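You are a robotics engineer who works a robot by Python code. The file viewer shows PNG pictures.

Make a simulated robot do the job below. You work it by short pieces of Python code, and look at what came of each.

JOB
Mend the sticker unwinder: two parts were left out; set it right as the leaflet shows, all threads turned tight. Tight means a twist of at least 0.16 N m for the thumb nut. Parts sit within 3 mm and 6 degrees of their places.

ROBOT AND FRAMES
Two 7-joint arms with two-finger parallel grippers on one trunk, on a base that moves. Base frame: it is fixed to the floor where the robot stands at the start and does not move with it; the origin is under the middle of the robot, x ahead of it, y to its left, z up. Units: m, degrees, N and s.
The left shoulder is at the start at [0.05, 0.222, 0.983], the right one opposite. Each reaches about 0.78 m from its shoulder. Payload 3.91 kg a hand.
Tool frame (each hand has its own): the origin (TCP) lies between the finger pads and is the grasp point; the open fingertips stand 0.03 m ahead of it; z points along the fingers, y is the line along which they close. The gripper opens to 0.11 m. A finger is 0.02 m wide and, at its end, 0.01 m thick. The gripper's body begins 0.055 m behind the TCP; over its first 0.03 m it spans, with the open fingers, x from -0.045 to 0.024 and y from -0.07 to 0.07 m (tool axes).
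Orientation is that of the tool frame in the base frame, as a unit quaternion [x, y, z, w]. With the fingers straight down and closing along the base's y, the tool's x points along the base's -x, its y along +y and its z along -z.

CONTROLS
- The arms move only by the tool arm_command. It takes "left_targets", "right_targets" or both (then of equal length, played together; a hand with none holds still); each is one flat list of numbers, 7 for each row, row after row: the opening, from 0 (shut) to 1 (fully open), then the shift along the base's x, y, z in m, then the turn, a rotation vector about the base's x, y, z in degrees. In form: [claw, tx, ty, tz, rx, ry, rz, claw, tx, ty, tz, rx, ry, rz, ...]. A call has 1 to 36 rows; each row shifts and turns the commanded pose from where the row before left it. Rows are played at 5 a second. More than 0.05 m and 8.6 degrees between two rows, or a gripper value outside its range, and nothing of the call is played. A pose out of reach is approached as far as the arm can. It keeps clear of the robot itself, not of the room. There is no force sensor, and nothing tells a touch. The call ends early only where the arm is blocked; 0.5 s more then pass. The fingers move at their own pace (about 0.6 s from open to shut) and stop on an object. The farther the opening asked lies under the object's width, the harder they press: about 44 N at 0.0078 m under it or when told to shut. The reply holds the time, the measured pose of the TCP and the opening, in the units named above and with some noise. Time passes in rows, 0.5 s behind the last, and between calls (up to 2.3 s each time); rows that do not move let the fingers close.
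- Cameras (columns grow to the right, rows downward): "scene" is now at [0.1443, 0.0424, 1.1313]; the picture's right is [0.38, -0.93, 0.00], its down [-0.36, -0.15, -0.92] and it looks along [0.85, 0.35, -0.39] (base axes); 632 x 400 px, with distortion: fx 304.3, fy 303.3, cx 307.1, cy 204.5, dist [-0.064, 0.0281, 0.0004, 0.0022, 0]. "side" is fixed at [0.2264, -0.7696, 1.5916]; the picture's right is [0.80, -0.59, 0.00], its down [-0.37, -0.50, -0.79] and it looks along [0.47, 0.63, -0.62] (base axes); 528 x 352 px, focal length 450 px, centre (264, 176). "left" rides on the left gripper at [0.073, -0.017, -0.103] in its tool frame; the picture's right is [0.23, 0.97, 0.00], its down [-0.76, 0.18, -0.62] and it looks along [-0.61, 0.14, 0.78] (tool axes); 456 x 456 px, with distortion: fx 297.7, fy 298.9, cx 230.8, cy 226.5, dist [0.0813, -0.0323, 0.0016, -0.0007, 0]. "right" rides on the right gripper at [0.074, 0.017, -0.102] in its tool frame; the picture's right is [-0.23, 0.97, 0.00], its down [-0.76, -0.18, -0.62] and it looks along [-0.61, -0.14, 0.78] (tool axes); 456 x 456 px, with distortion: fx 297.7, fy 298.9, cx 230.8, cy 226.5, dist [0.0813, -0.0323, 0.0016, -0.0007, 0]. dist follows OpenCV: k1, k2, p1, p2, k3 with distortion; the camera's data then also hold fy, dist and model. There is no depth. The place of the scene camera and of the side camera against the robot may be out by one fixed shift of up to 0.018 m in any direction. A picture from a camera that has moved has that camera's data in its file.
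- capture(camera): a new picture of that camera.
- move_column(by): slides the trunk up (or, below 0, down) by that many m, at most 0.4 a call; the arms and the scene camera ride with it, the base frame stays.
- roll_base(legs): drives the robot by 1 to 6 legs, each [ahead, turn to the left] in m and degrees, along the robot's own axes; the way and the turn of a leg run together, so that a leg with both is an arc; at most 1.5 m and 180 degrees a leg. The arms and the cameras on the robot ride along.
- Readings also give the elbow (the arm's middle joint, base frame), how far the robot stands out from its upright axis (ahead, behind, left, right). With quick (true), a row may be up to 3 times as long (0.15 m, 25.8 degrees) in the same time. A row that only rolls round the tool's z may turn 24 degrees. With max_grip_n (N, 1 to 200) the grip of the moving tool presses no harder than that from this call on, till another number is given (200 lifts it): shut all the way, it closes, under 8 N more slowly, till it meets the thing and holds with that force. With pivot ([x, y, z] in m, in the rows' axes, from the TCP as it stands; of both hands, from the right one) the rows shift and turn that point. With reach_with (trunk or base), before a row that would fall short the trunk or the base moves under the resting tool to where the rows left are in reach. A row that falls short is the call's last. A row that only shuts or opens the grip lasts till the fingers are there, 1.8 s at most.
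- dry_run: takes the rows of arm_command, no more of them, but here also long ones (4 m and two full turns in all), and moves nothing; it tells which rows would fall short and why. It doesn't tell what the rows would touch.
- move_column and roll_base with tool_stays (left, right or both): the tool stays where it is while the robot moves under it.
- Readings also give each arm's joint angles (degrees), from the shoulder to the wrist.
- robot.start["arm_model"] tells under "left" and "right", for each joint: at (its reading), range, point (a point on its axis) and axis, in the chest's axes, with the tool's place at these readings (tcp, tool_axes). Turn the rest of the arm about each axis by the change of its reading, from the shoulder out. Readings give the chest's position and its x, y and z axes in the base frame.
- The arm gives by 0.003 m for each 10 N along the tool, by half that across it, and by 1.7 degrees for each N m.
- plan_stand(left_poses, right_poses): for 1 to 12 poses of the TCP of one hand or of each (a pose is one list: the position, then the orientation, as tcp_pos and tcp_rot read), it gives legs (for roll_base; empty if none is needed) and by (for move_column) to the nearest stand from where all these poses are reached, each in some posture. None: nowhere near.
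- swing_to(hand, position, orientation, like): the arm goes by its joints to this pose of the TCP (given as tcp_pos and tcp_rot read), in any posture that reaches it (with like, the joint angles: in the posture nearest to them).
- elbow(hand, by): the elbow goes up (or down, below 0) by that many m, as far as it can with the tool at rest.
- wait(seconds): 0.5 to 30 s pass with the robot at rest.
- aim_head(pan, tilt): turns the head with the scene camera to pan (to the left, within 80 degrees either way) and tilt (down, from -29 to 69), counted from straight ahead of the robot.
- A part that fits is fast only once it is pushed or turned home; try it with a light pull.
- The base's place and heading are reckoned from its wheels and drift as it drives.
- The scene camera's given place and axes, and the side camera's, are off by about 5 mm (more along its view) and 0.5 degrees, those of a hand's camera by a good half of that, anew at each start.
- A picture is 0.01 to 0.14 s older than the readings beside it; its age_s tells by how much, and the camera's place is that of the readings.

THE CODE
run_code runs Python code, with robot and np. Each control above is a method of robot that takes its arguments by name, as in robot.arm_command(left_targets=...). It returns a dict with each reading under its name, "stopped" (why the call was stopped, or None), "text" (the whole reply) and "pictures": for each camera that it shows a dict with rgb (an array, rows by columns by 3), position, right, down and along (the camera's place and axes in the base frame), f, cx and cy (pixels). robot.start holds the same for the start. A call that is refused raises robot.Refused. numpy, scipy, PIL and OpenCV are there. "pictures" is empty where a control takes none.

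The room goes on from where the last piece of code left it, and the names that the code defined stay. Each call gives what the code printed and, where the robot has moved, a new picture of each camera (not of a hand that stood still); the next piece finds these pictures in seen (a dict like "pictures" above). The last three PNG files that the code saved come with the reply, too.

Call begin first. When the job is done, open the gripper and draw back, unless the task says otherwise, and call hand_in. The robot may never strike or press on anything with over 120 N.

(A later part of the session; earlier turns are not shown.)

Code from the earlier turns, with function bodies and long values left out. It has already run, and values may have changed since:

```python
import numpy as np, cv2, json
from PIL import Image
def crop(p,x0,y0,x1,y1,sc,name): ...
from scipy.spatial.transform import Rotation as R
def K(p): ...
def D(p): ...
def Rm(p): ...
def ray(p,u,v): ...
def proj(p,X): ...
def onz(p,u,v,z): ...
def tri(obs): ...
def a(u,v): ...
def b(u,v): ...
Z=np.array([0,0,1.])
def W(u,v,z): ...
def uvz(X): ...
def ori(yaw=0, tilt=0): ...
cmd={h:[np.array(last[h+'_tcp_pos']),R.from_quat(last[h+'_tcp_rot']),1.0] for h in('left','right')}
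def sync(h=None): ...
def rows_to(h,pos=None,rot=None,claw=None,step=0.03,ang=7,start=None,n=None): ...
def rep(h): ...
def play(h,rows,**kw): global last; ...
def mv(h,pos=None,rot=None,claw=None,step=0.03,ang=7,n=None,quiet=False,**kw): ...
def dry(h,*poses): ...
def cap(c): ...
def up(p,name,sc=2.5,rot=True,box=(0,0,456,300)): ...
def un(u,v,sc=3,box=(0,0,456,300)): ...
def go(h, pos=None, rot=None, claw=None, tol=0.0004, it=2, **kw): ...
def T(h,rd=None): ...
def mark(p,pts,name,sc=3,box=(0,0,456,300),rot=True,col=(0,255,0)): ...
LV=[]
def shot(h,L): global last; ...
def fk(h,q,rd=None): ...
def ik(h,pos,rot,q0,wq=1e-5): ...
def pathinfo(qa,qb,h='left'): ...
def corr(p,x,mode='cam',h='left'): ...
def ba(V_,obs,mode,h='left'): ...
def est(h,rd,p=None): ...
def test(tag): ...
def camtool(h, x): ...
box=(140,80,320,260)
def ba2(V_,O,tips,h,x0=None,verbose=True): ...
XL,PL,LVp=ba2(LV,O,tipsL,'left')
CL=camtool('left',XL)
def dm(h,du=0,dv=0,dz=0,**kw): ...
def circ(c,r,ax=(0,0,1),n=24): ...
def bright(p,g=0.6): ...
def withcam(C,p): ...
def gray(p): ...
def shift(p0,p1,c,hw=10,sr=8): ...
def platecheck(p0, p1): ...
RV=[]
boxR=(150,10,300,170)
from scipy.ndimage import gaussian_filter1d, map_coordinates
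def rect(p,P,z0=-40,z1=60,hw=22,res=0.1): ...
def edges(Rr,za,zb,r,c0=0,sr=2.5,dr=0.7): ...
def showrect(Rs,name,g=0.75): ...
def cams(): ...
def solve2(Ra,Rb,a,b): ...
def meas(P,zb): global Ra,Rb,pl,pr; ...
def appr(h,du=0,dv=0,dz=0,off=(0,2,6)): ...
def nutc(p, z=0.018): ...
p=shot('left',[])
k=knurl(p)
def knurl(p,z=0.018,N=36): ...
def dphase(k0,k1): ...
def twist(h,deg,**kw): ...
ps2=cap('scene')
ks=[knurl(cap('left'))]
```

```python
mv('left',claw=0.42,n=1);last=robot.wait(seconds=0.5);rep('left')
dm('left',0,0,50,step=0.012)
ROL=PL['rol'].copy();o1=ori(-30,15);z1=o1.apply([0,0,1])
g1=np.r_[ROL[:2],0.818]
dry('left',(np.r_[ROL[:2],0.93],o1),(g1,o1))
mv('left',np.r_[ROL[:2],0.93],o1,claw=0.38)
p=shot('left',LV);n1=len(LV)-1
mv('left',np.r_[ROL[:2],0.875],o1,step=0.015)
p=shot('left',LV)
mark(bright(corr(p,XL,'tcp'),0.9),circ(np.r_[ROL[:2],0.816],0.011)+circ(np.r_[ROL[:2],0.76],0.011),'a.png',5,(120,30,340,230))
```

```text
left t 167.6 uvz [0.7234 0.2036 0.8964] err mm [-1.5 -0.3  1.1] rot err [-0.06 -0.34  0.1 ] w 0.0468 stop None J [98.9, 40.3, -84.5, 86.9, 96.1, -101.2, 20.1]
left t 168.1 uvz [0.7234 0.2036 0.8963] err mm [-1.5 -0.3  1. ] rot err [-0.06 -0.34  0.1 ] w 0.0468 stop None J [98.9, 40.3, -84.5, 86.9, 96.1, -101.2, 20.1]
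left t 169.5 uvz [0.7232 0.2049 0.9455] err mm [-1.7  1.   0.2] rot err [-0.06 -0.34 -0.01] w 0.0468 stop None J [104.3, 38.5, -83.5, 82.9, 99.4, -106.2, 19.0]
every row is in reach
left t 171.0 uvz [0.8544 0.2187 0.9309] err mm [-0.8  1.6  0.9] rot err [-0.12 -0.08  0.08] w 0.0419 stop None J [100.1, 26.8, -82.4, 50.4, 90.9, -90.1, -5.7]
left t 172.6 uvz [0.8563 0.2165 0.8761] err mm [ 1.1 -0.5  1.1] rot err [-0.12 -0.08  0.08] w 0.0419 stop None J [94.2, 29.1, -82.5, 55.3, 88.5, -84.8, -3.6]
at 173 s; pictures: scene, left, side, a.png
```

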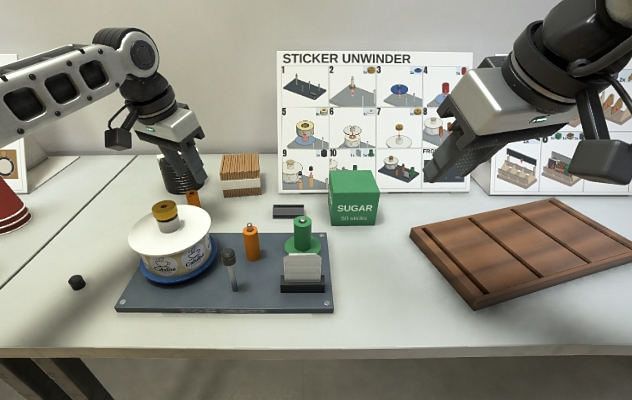

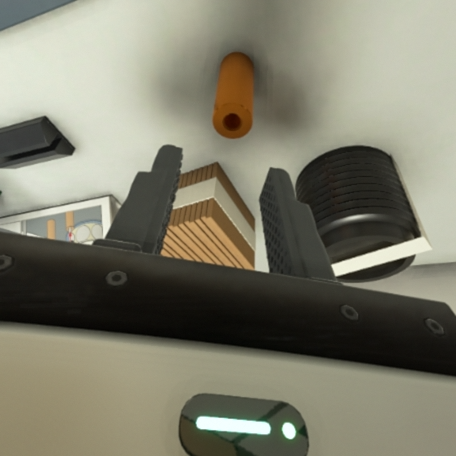

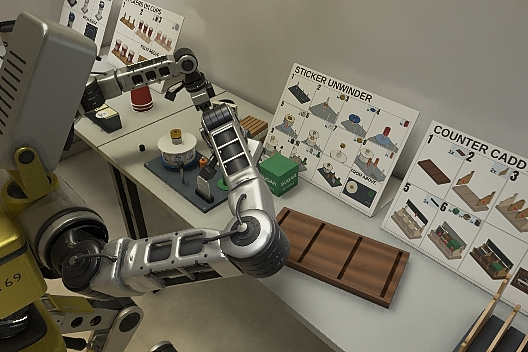

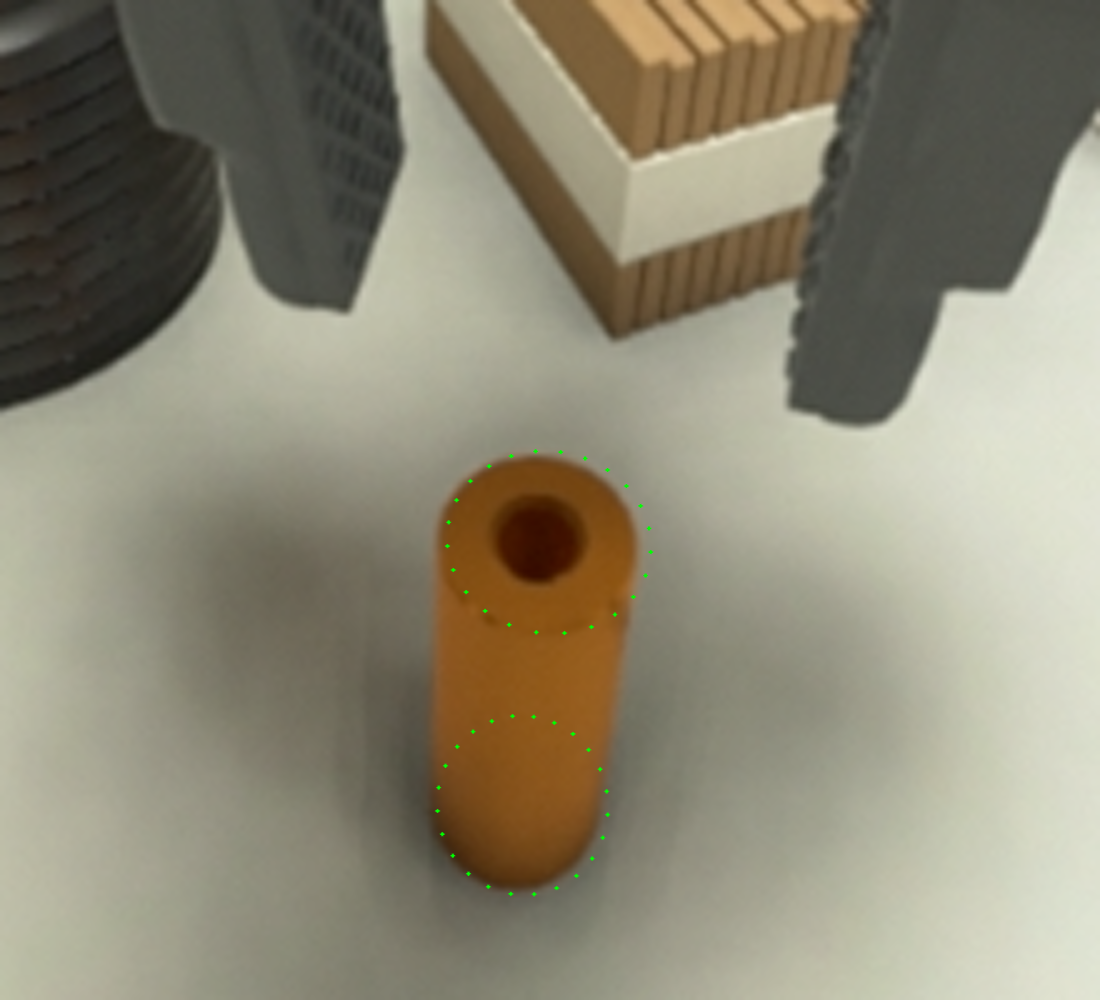

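```python
mv('left',np.r_[ROL[:2],0.816]+W(0.0003,0.0005,0),o1,step=0.008,claw=0.33)
p=shot('left',LV)
up_t=T('left')[1].inv().apply(Z)
mark(bright(withcam(CL,p),0.8),circ([0,0,0],0.011,up_t)+circ(-0.056*up_t,0.011,up_t),'a.png',6,(140,70,320,250))
crop(bright(cap('scene'),0.9),80,110,280,290,5,'b.png')
```

```text
left t 175.2 uvz [0.8558 0.2167 0.8158] err mm [ 0.2 -0.9 -0.2] rot err [-0.12 -0.08  0.08] w 0.0371 stop None J [87.5, 30.4, -83.4, 57.7, 86.1, -78.3, -2.9]
at 176 s; pictures: scene, left, side, a.png, b.png
```

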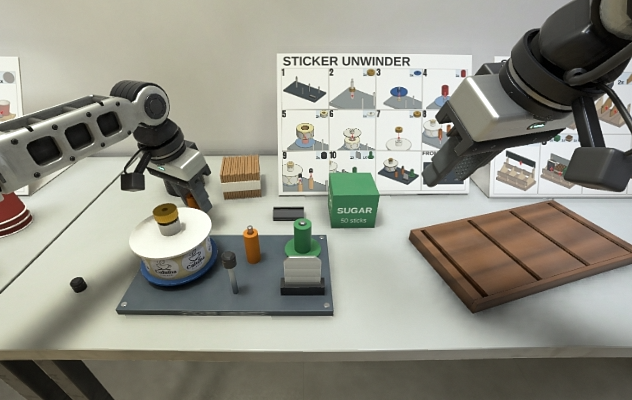

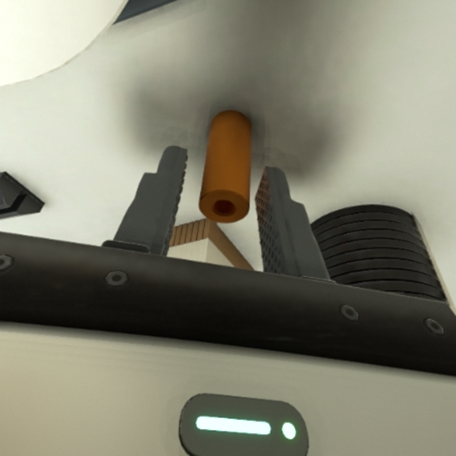

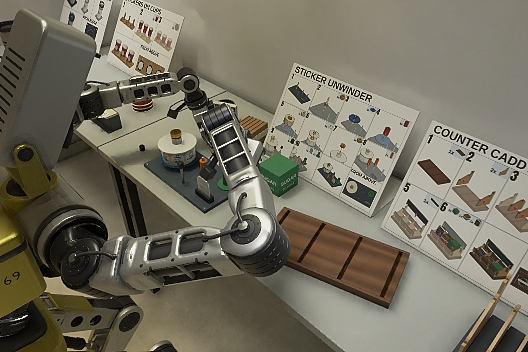

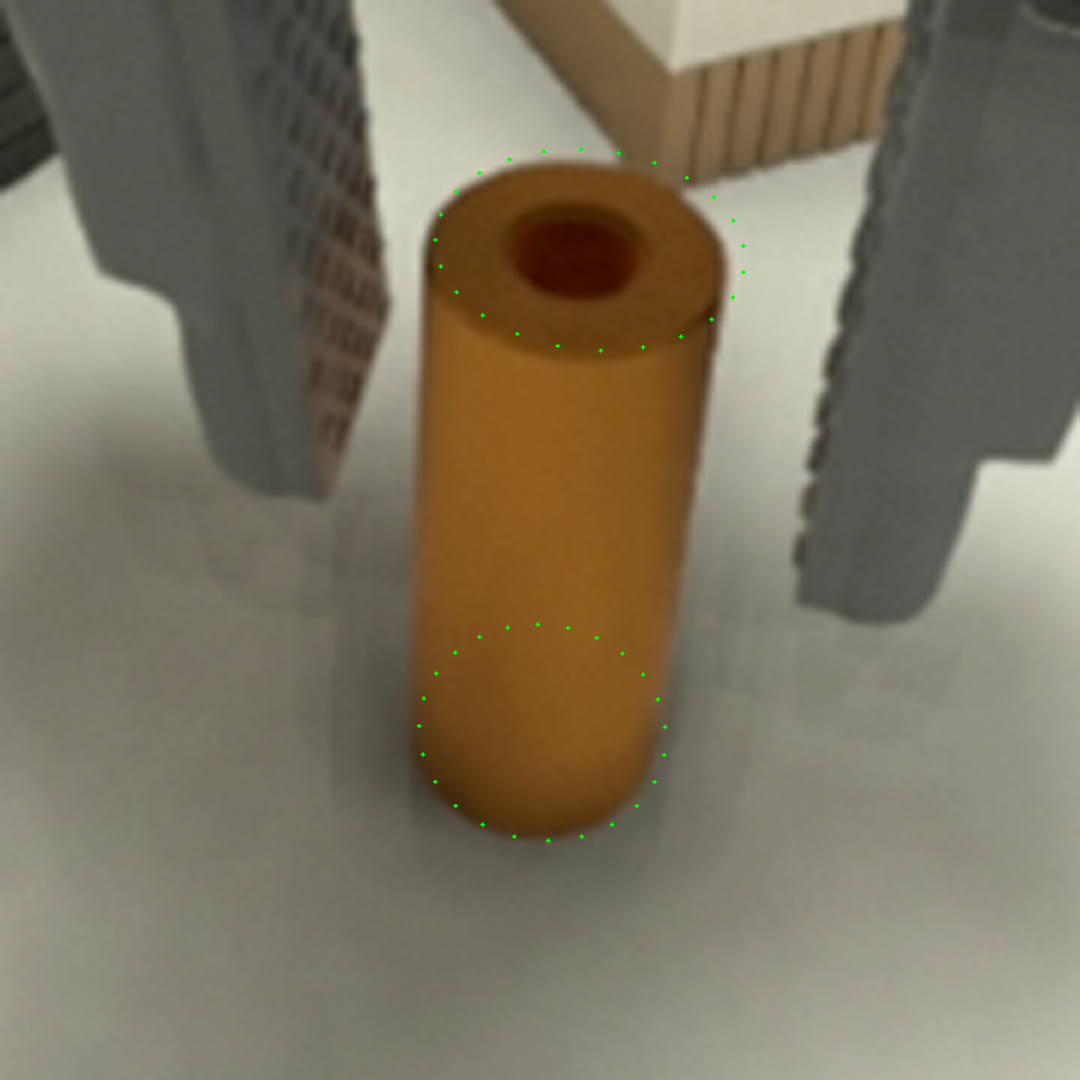

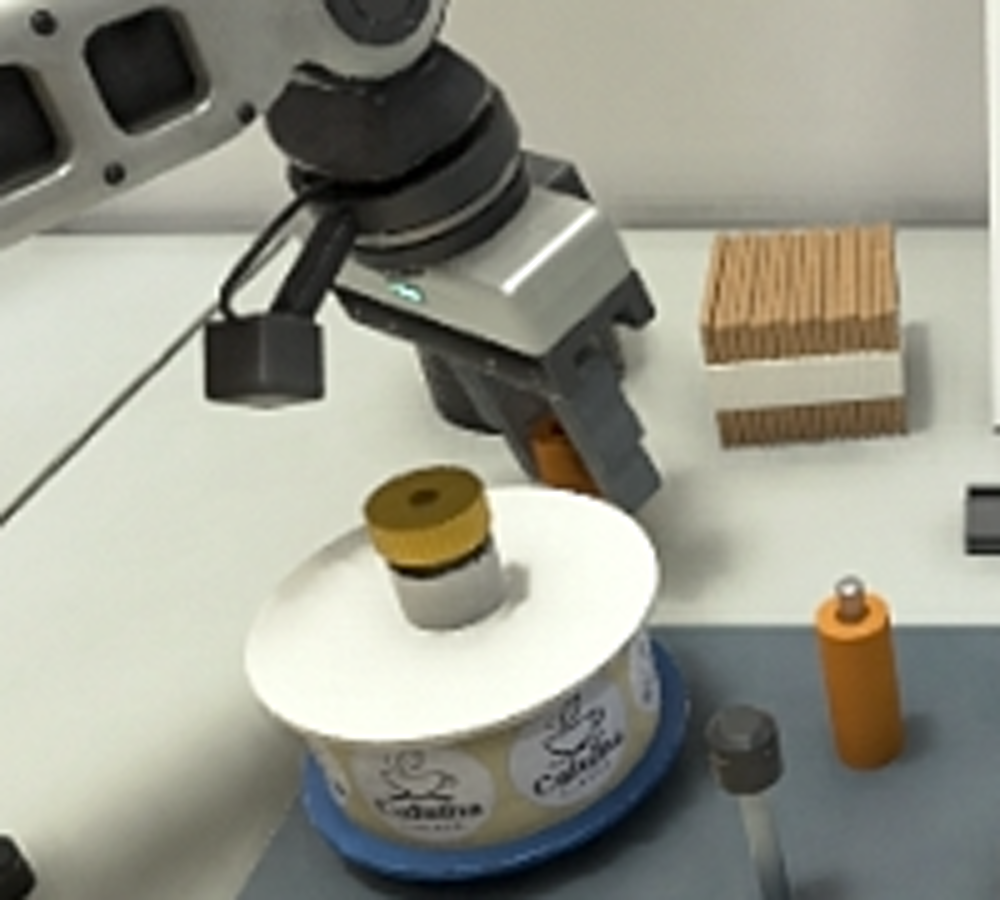

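```python
mv('left',claw=0.0,n=1,max_grip_n=15);last=robot.wait(seconds=0.7);rep('left')
g1T=T('left');pl0=cap('left')
dm('left',0,0,20,step=0.008);dm('left',0,0,130,step=0.02)
mv('left',W(0.70,0.32,0.98),o1)
print('roller in hand',shift(pl0,cap('left'),(224,207),14))
C1=PL['cap1'].copy()
dry('right',(C1+W(0,0,0.11),ori(0,0)),(C1+W(0,0,0.017),ori(0,0)))
mv('right',C1+W(0.03,-0.05,0.12),ori(0,0),claw=0.3)
p=shot('right',RV);up(bright(p,0.8),'a.png',3);print(len(RV)-1)
mv('right',C1+W(0,0,0.05),ori(0,0),step=0.015)
p=shot('right',RV);up(bright(p,0.7),'b.png',3);up(bright(p,0.6),'c.png',6,box=box)
```

```text
left t 177.1 uvz [0.8557 0.217  0.816 ] err mm [ 0.2 -0.6  0. ] rot err [-0.02 -0.1   0.2 ] w 0.0215 stop None J [87.5, 30.5, -83.4, 57.7, 86.1, -78.3, -2.9]
left t 177.8 uvz [0.8557 0.2169 0.816 ] err mm [ 0.1 -0.7  0. ] rot err [-0.13 -0.08  0.19] w 0.0215 stop None J [87.5, 30.5, -83.4, 57.7, 86.1, -78.3, -2.9]
left t 178.8 uvz [0.8538 0.217  0.8364] err mm [-1.8 -0.6  0.4] rot err [-0.15 -0.19  0.19] w 0.0215 stop None J [90.4, 30.4, -82.7, 57.6, 87.0, -81.4, -2.9]
left t 180.8 uvz [0.8527 0.2169 0.9663] err mm [-2.9 -0.6  0.3] rot err [-0.13 -0.08  0.19] w 0.0215 stop None J [102.5, 24.7, -78.7, 46.8, 89.0, -94.8, -6.8]
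left t 182.6 uvz [0.6998 0.3167 0.9791] err mm [-0.2 -3.3 -0.9] rot err [-0.15 -0.19  0.19] w 0.0215 stop None J [103.1, 60.9, -73.6, 92.8, 97.2, -102.2, 4.7]
roller in hand [ 0.52 -0.16  0.95]
every row is in reach
right t 184.7 uvz [0.6989 0.0564 0.9675] err mm [1.2 1.1 1.5] rot err [-0.35  0.09 -0.02] w 0.0336 stop None J [116.1, -3.8, -96.8, 57.6, -63.5, 97.4, -118.4]
2
right t 187.1 uvz [0.6685 0.1073 0.8988] err mm [0.8 2.  2.8] rot err [-0.46 -0.03 -0.13] w 0.0336 stop None J [110.7, -9.2, -98.8, 62.7, -66.3, 89.5, -109.9]
at 188 s; pictures: scene, right, left, side, a.png, b.png, c.png
```

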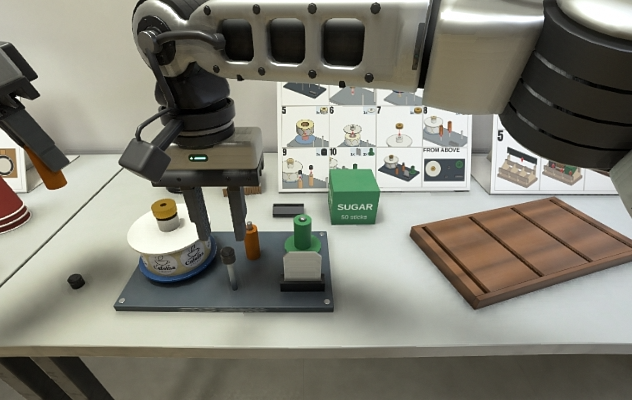

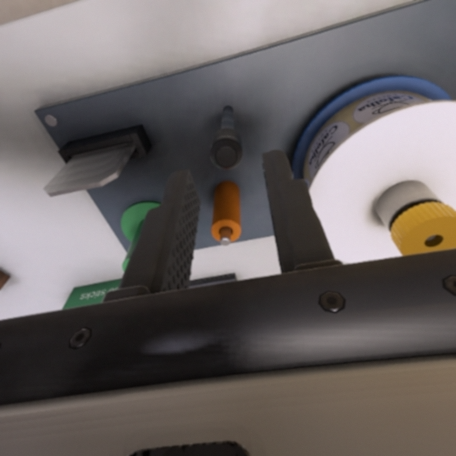

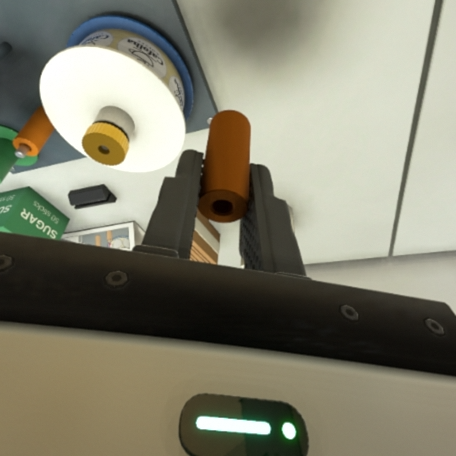

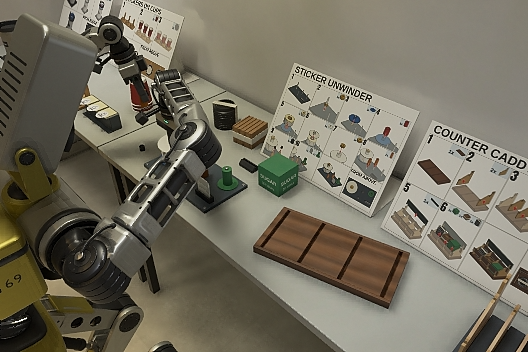

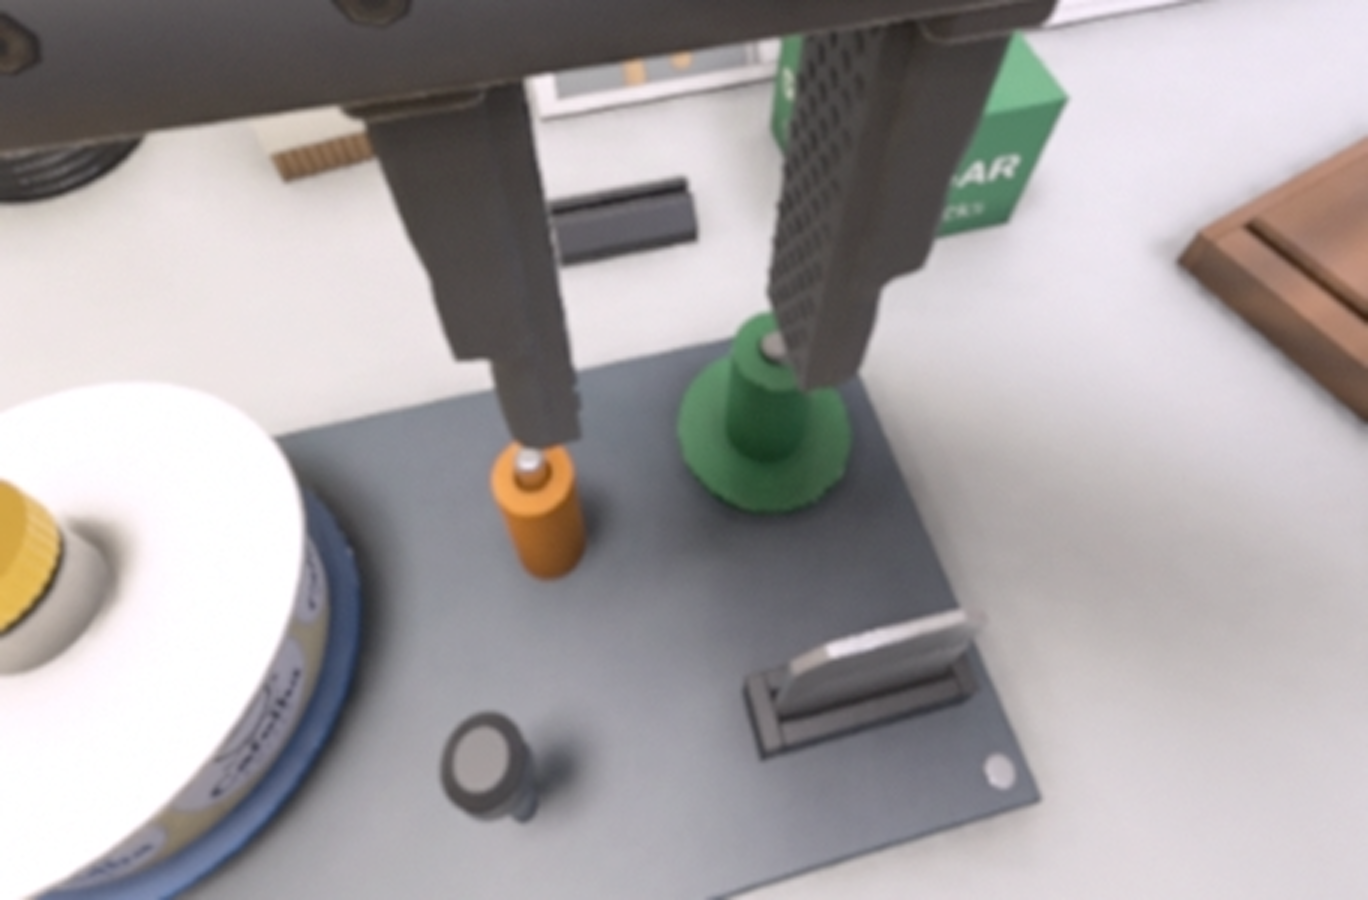

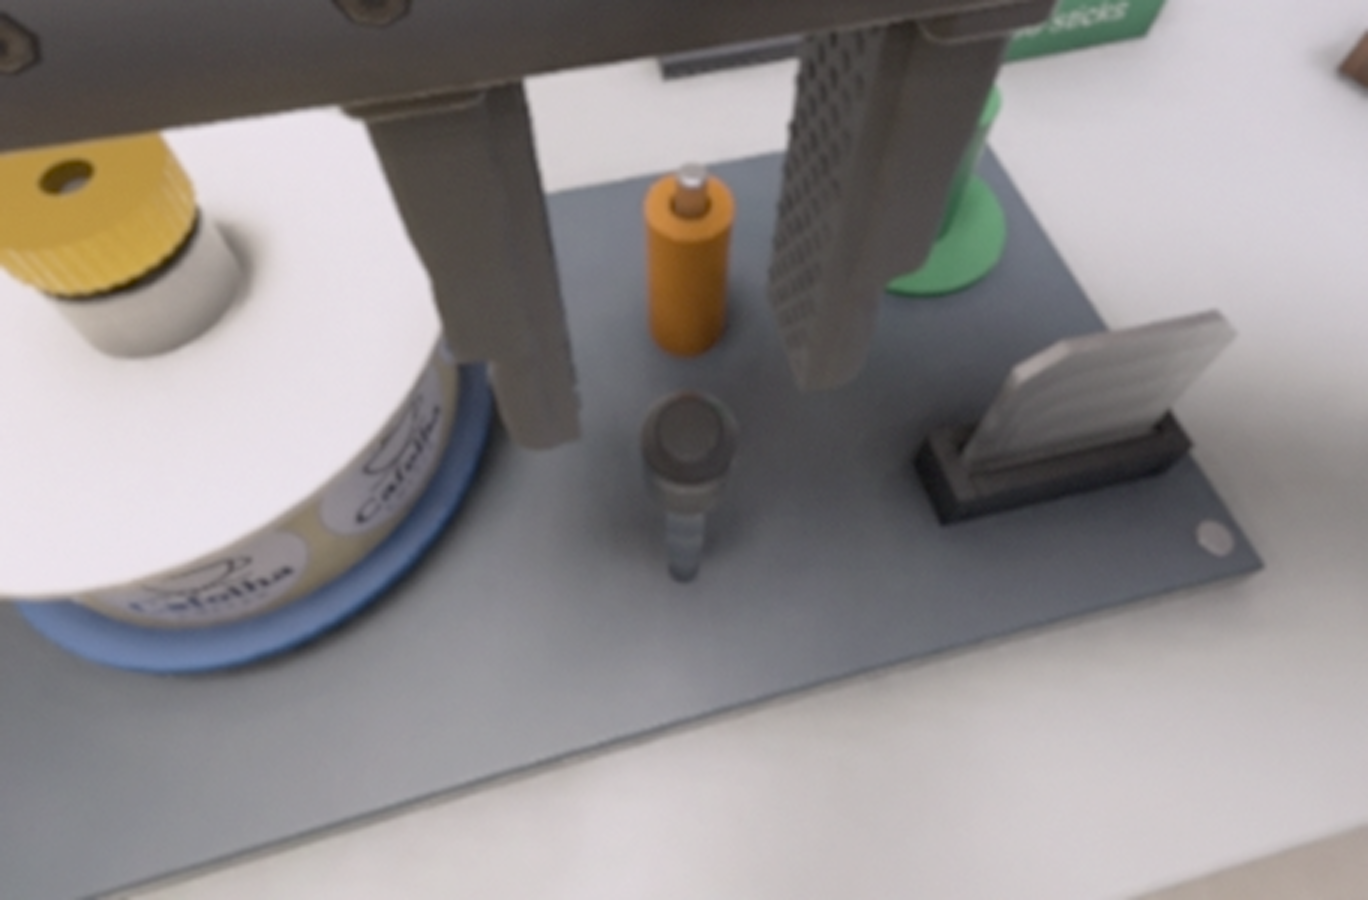

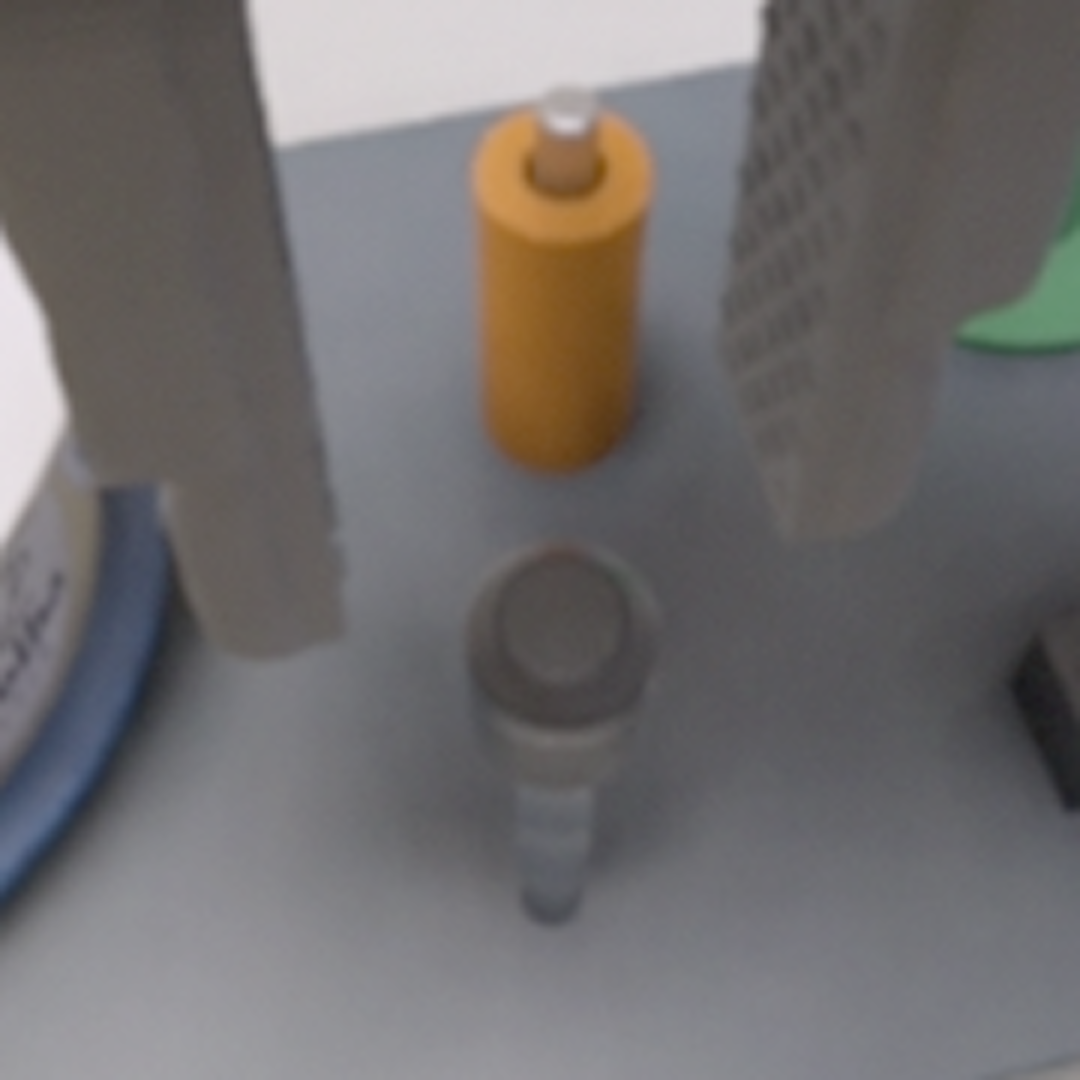

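```python
tipsR=[(un(324,383),-1,1,0.1099),(un(320,496),1,1,0.1099),(un(975,251),-1,-1,0.1099),(un(1024,341),1,-1,0.1099),(un(580,438),1,1,0.0336),(un(803,388),1,-1,0.0336),(un(768,292),-1,-1,0.0336),(un(511,453),1,1,0.0552),(un(868,375),1,-1,0.0552),(un(828,278),-1,-1,0.0552)]
OR={'post2':{0:un(110,736),1:un(515,463,6,boxR),2:un(529,459),3:un(568,110,6,box)},
'cap1':{2:un(482,761),3:un(563,618,6,box)},
'spool':{0:un(495,656),1:(59.5,106)},
'scrNR':{2:un(999,772),3:un(1214,538)},
'blk':{0:un(594,580),2:un(697,240)}}
XR,PR,RVp=ba2(RV,OR,tipsR,'right')
CR=camtool('right',XR)
tp,tr=RVp[3]['T'];ct=tr.inv().apply(PR['cap1']-tp);print('cap1 in tool',ct.round(4),uvz(tp))
for uv,*_ in tipsR: print(onz(CR,*uv,0.03).round(4))
```

```text
rms 0.58 t mm [-0.1 -1.2  4.6] r deg [ 0.11 -0.16  0.08] tip [-0.   1.2]
   post2 [0.7333 0.088  0.8375]
   cap1 [0.6665 0.1054 0.8467]
   spool [0.7559 0.0103 0.8281]
   scrNR [ 0.6444 -0.0234  0.772 ]
   blk [0.8494 0.01   0.7602]
cap1 in tool [ 0.0022 -0.0014  0.0517] [0.6687 0.1071 0.8983]
[-0.0093  0.0561  0.03  ]
[0.0094 0.0564 0.03  ]
[-0.0093 -0.0562  0.03  ]
[ 0.0094 -0.056   0.03  ]
[0.0096 0.0181 0.03  ]
[ 0.0094 -0.018   0.03  ]
[-0.0094 -0.018   0.03  ]
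[0.0095 0.0287 0.03  ]
[ 0.0096 -0.0289  0.03  ]
[-0.0098 -0.029   0.03  ]
at 188 s; pictures: none, as the robot has not moved
```

```python
dm('right',-2.2,-1.4,-36,step=0.008,claw=0.24)
p=shot('right',RV)
def capmark(C,p,name='a.png',zt=0.0153):
    mark(bright(withcam(C,p)),circ([0,0,zt],0.0058)+circ([0,0,zt+0.018],0.0087)+circ([0,0,zt+0.076],0.004,n=10),name,6,box)
capmark(CR,p);crop(bright(cap('scene')),170,190,290,310,8,'b.png')
```

```text
right t 189.2 uvz [0.6662 0.1048 0.8613] err mm [0.8 0.9 1.3] rot err [-0.34 -0.02 -0.13] w 0.0266 stop None J [108.4, -8.0, -102.2, 67.0, -67.4, 84.5, -108.1]
at 190 s; pictures: scene, right, side, a.png, b.png
```

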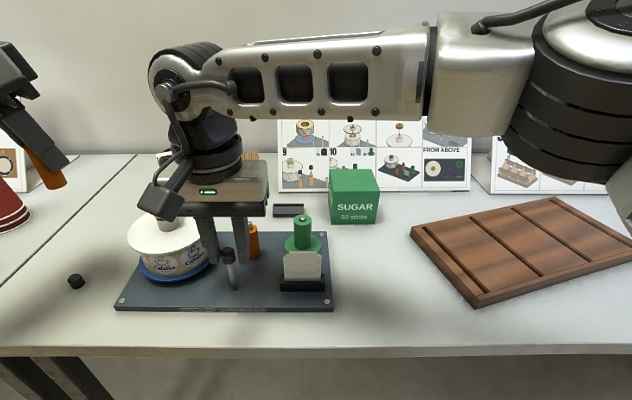

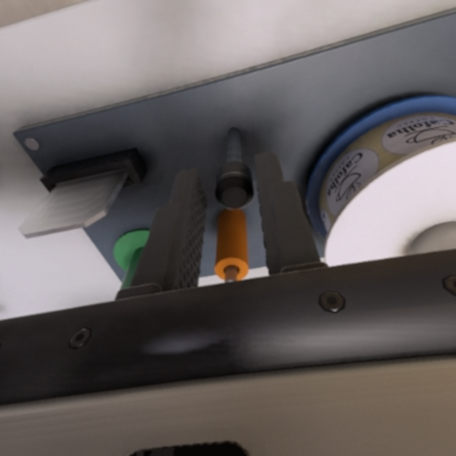

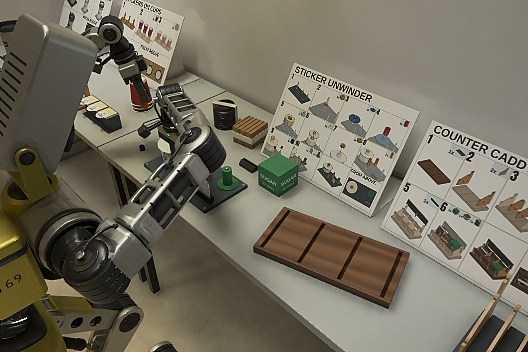

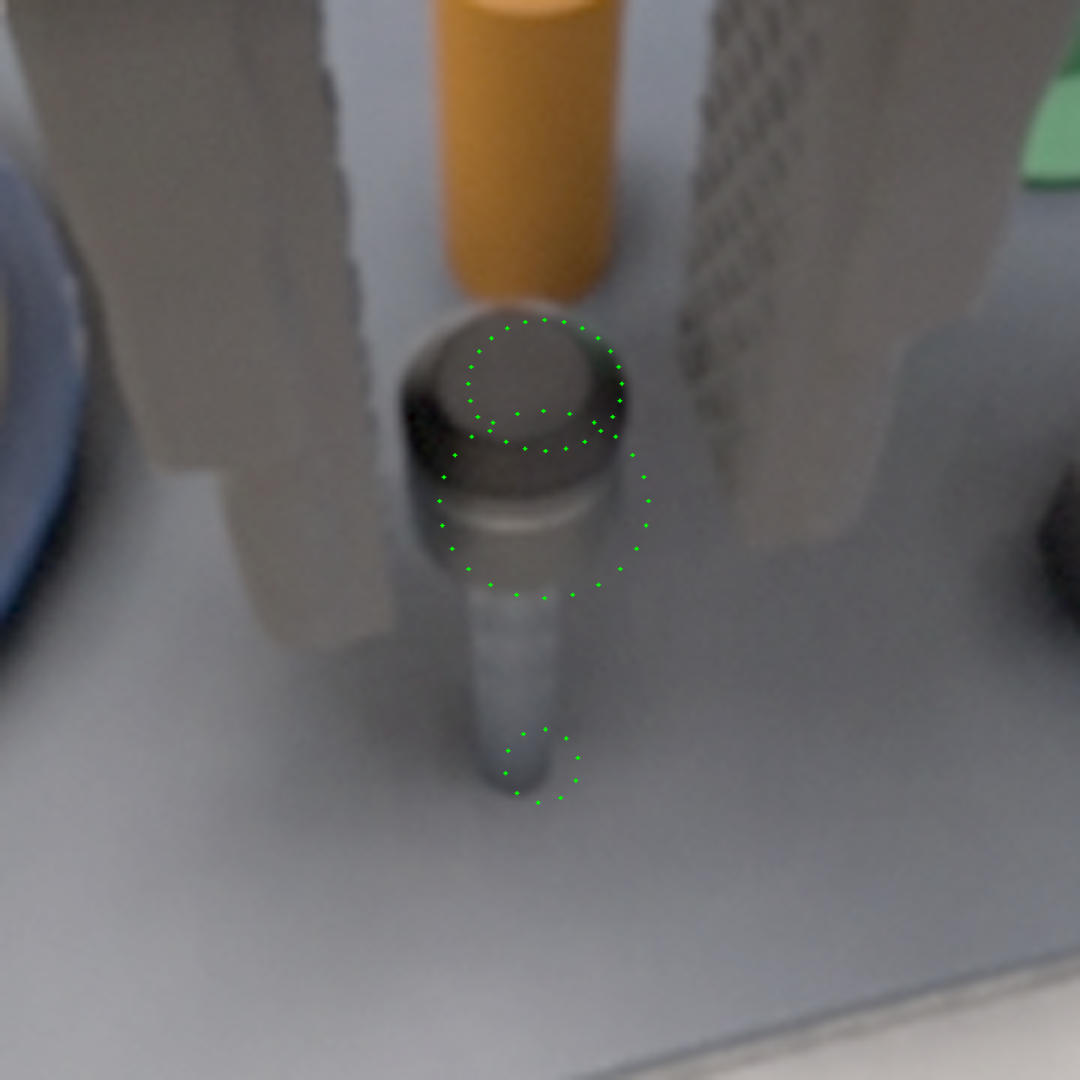

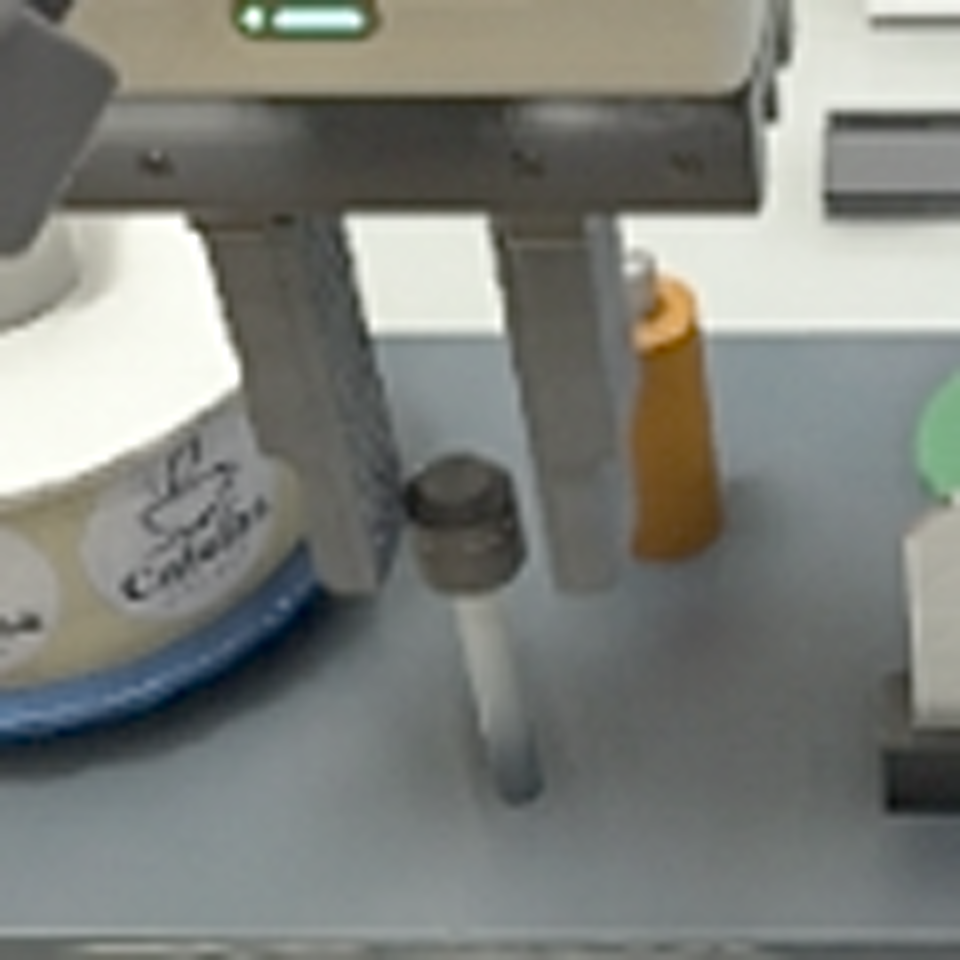

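```python
dm('right',0.3,1.6,2)
p=shot('right',[]);capmark(CR,p);crop(bright(cap('scene')),170,190,290,310,8,'b.png')
```

```text
right t 190.2 uvz [0.6659 0.1041 0.8629] err mm [ 0.1 -1.3  0.9] rot err [-0.34 -0.02 -0.13] w 0.0266 stop None J [108.5, -8.2, -102.0, 66.6, -67.3, 84.8, -108.2]
at 191 s; pictures: scene, side, a.png, b.png
```

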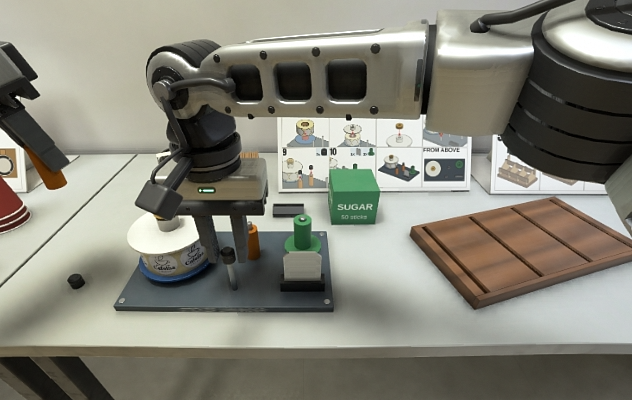

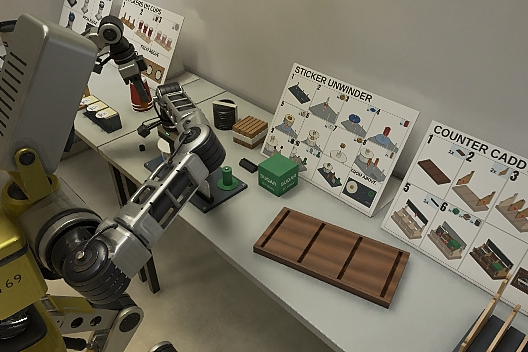

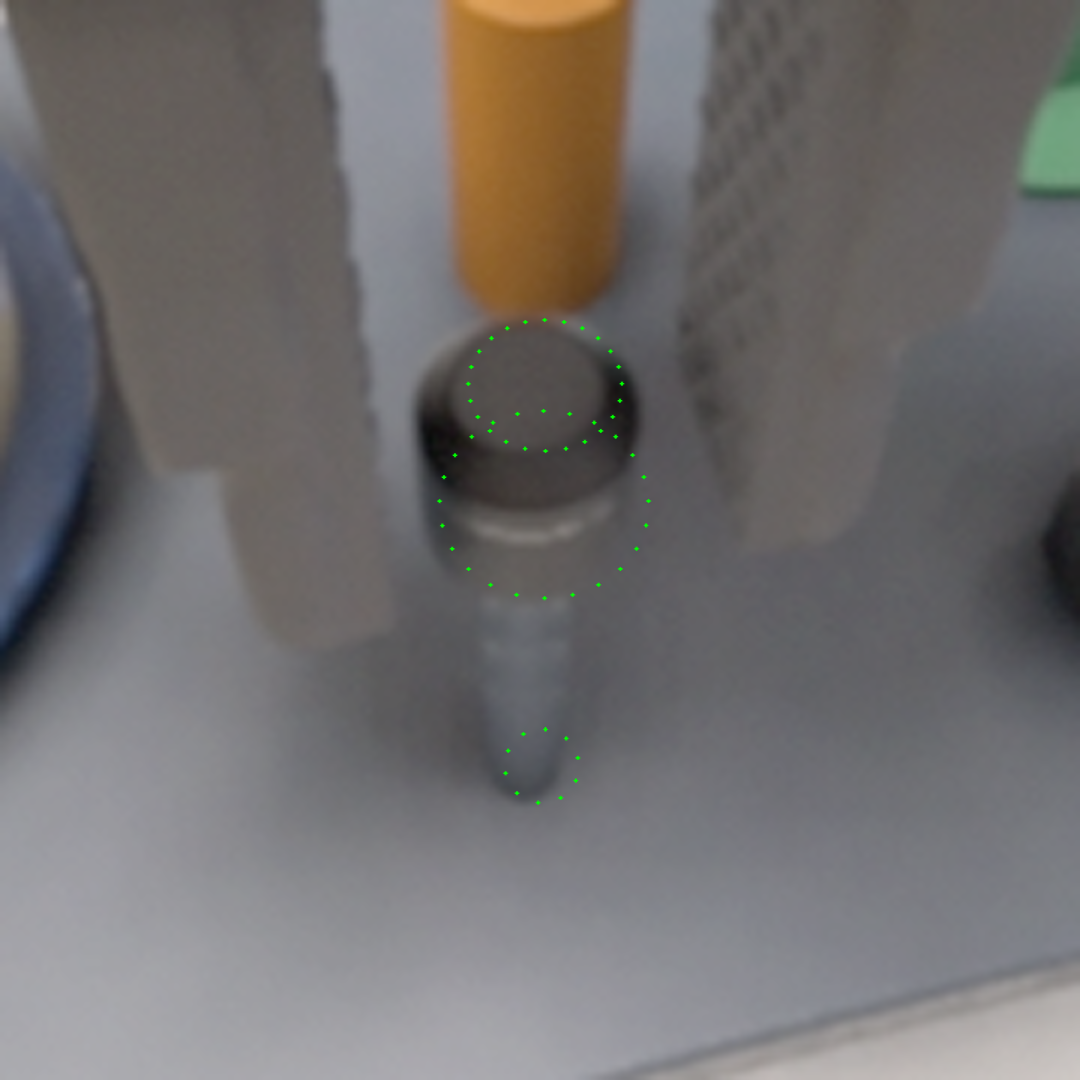

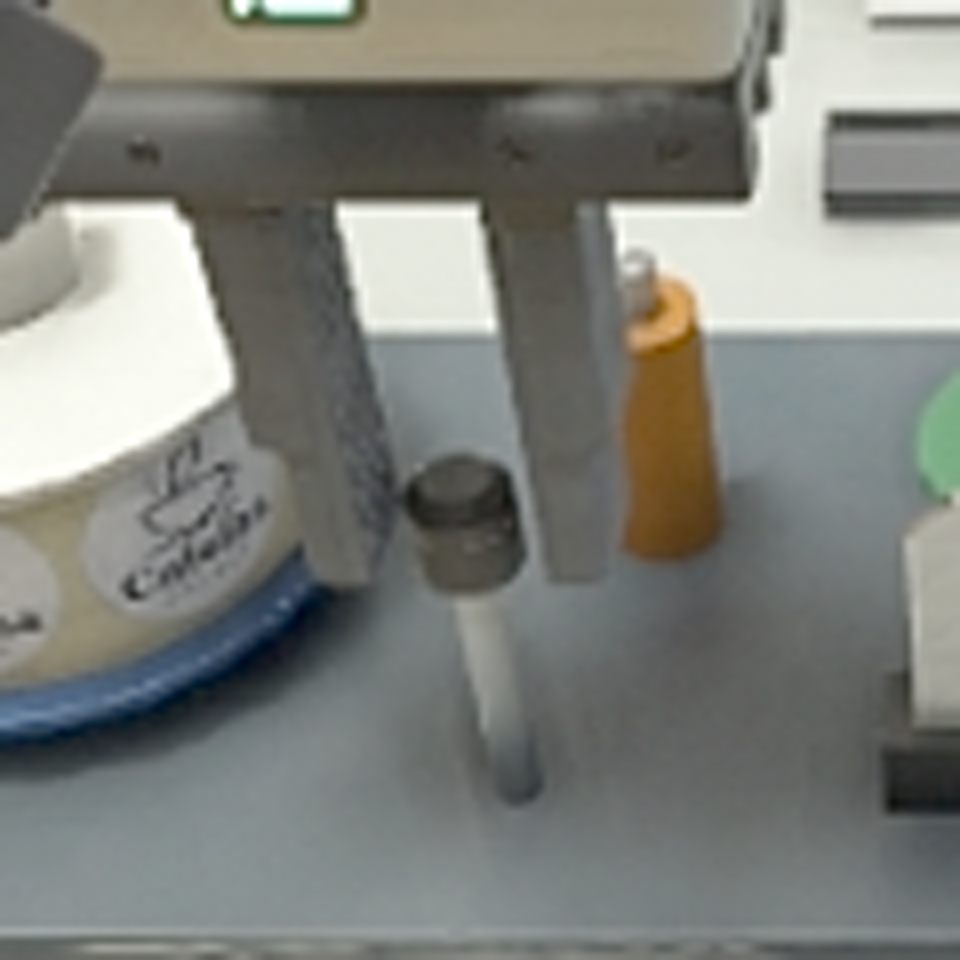

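```python
dm('right',0,1.1,0.3)
pre1=shot('right',[]);capmark(CR,pre1,'c.png');ps3=cap('scene')
mv('right',claw=0.0,n=1,max_grip_n=30);last=robot.wait(seconds=0.5);rep('right')
grip1=shot('right',[]);grip1cmd=[cmd['right'][0].copy(),cmd['right'][1]];sgrip1=cap('scene')
print('shift at grip',shift(pre1,grip1,(32,144),12),shift(pre1,grip1,(231,268),10))
ref1={0:grip1}
for k in(2,4,6,8,10,12,14):
    dm('right',0,0,2,quiet=True);p=shot('right',[]);ref1[k]=p
    print(k,uvz(T('right')[0]),'screw',shift(grip1,p,(32,144),12,20),'cap',shift(grip1,p,(229,190),12),'plate',np.array(platecheck(ps3,cap('scene'))).ravel())
    if k==8 and abs(shift(grip1,p,(32,144),12,20)[1])<1.5: break
up(bright(p),'a.png',6,box=box);crop(bright(cap('scene')),170,190,290,310,8,'b.png')
```

```text
right t 191.3 uvz [0.6667 0.1058 0.8642] err mm [ 0.9 -0.7  1.9] rot err [-0.34 -0.02 -0.13] w 0.0266 stop None J [108.5, -8.5, -102.0, 66.2, -67.3, 84.9, -108.3]
right t 193.0 uvz [0.6667 0.1055 0.8641] err mm [ 0.9 -1.   1.8] rot err [-0.34 -0.02 -0.13] w 0.0173 stop None J [108.5, -8.4, -102.0, 66.2, -67.3, 84.9, -108.3]
right t 193.5 uvz [0.6667 0.1055 0.8641] err mm [ 0.9 -1.   1.8] rot err [-0.34 -0.02 -0.13] w 0.0173 stop None J [108.5, -8.4, -102.0, 66.2, -67.3, 84.9, -108.3]
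shift at grip [0.64 0.18 0.99] [ 0.73 -0.15  0.99]
2 [0.6667 0.1056 0.8641] screw [0.56 0.04 0.98] cap [ 0.02 -0.03  0.99] plate [-0.12 -0.13  0.   -0.08 -0.04  0.  ]
4 [0.6669 0.1049 0.8683] screw [ 3.08 -3.3   0.99] cap [-0.08 -0.1   0.99] plate [ 0.05 -0.18  0.01 -0.15  0.02  0.  ]
6 [0.6662 0.1068 0.8692] screw [ 3.77 -3.7   0.99] cap [-0.07 -0.13  0.99] plate [ 0.01 -0.16 -0.04 -0.14 -0.03  0.  ]
8 [0.6668 0.1056 0.8705] screw [ 5.15 -4.89  0.99] cap [-0.1  -0.2   0.99] plate [ 0.   -0.17  0.   -0.12  0.    0.  ]
10 [0.6662 0.1059 0.8734] screw [ 6.69 -6.01  0.98] cap [-0.08 -0.06  0.99] plate [-0.01 -0.17  0.   -0.13  0.01 -0.01]
12 [0.6671 0.1076 0.8752] screw [ 6.77 -6.94  0.99] cap [-0.12 -0.16  0.99] plate [-0.01 -0.18  0.01 -0.12  0.01 -0.01]
14 [0.6658 0.1069 0.8762] screw [ 8.35 -8.33  0.97] cap [-0.1  -0.2   0.99] plate [-0.02 -0.18  0.02 -0.12  0.01 -0.01]
at 201 s; pictures: scene, right, side, c.png, a.png, b.png
```

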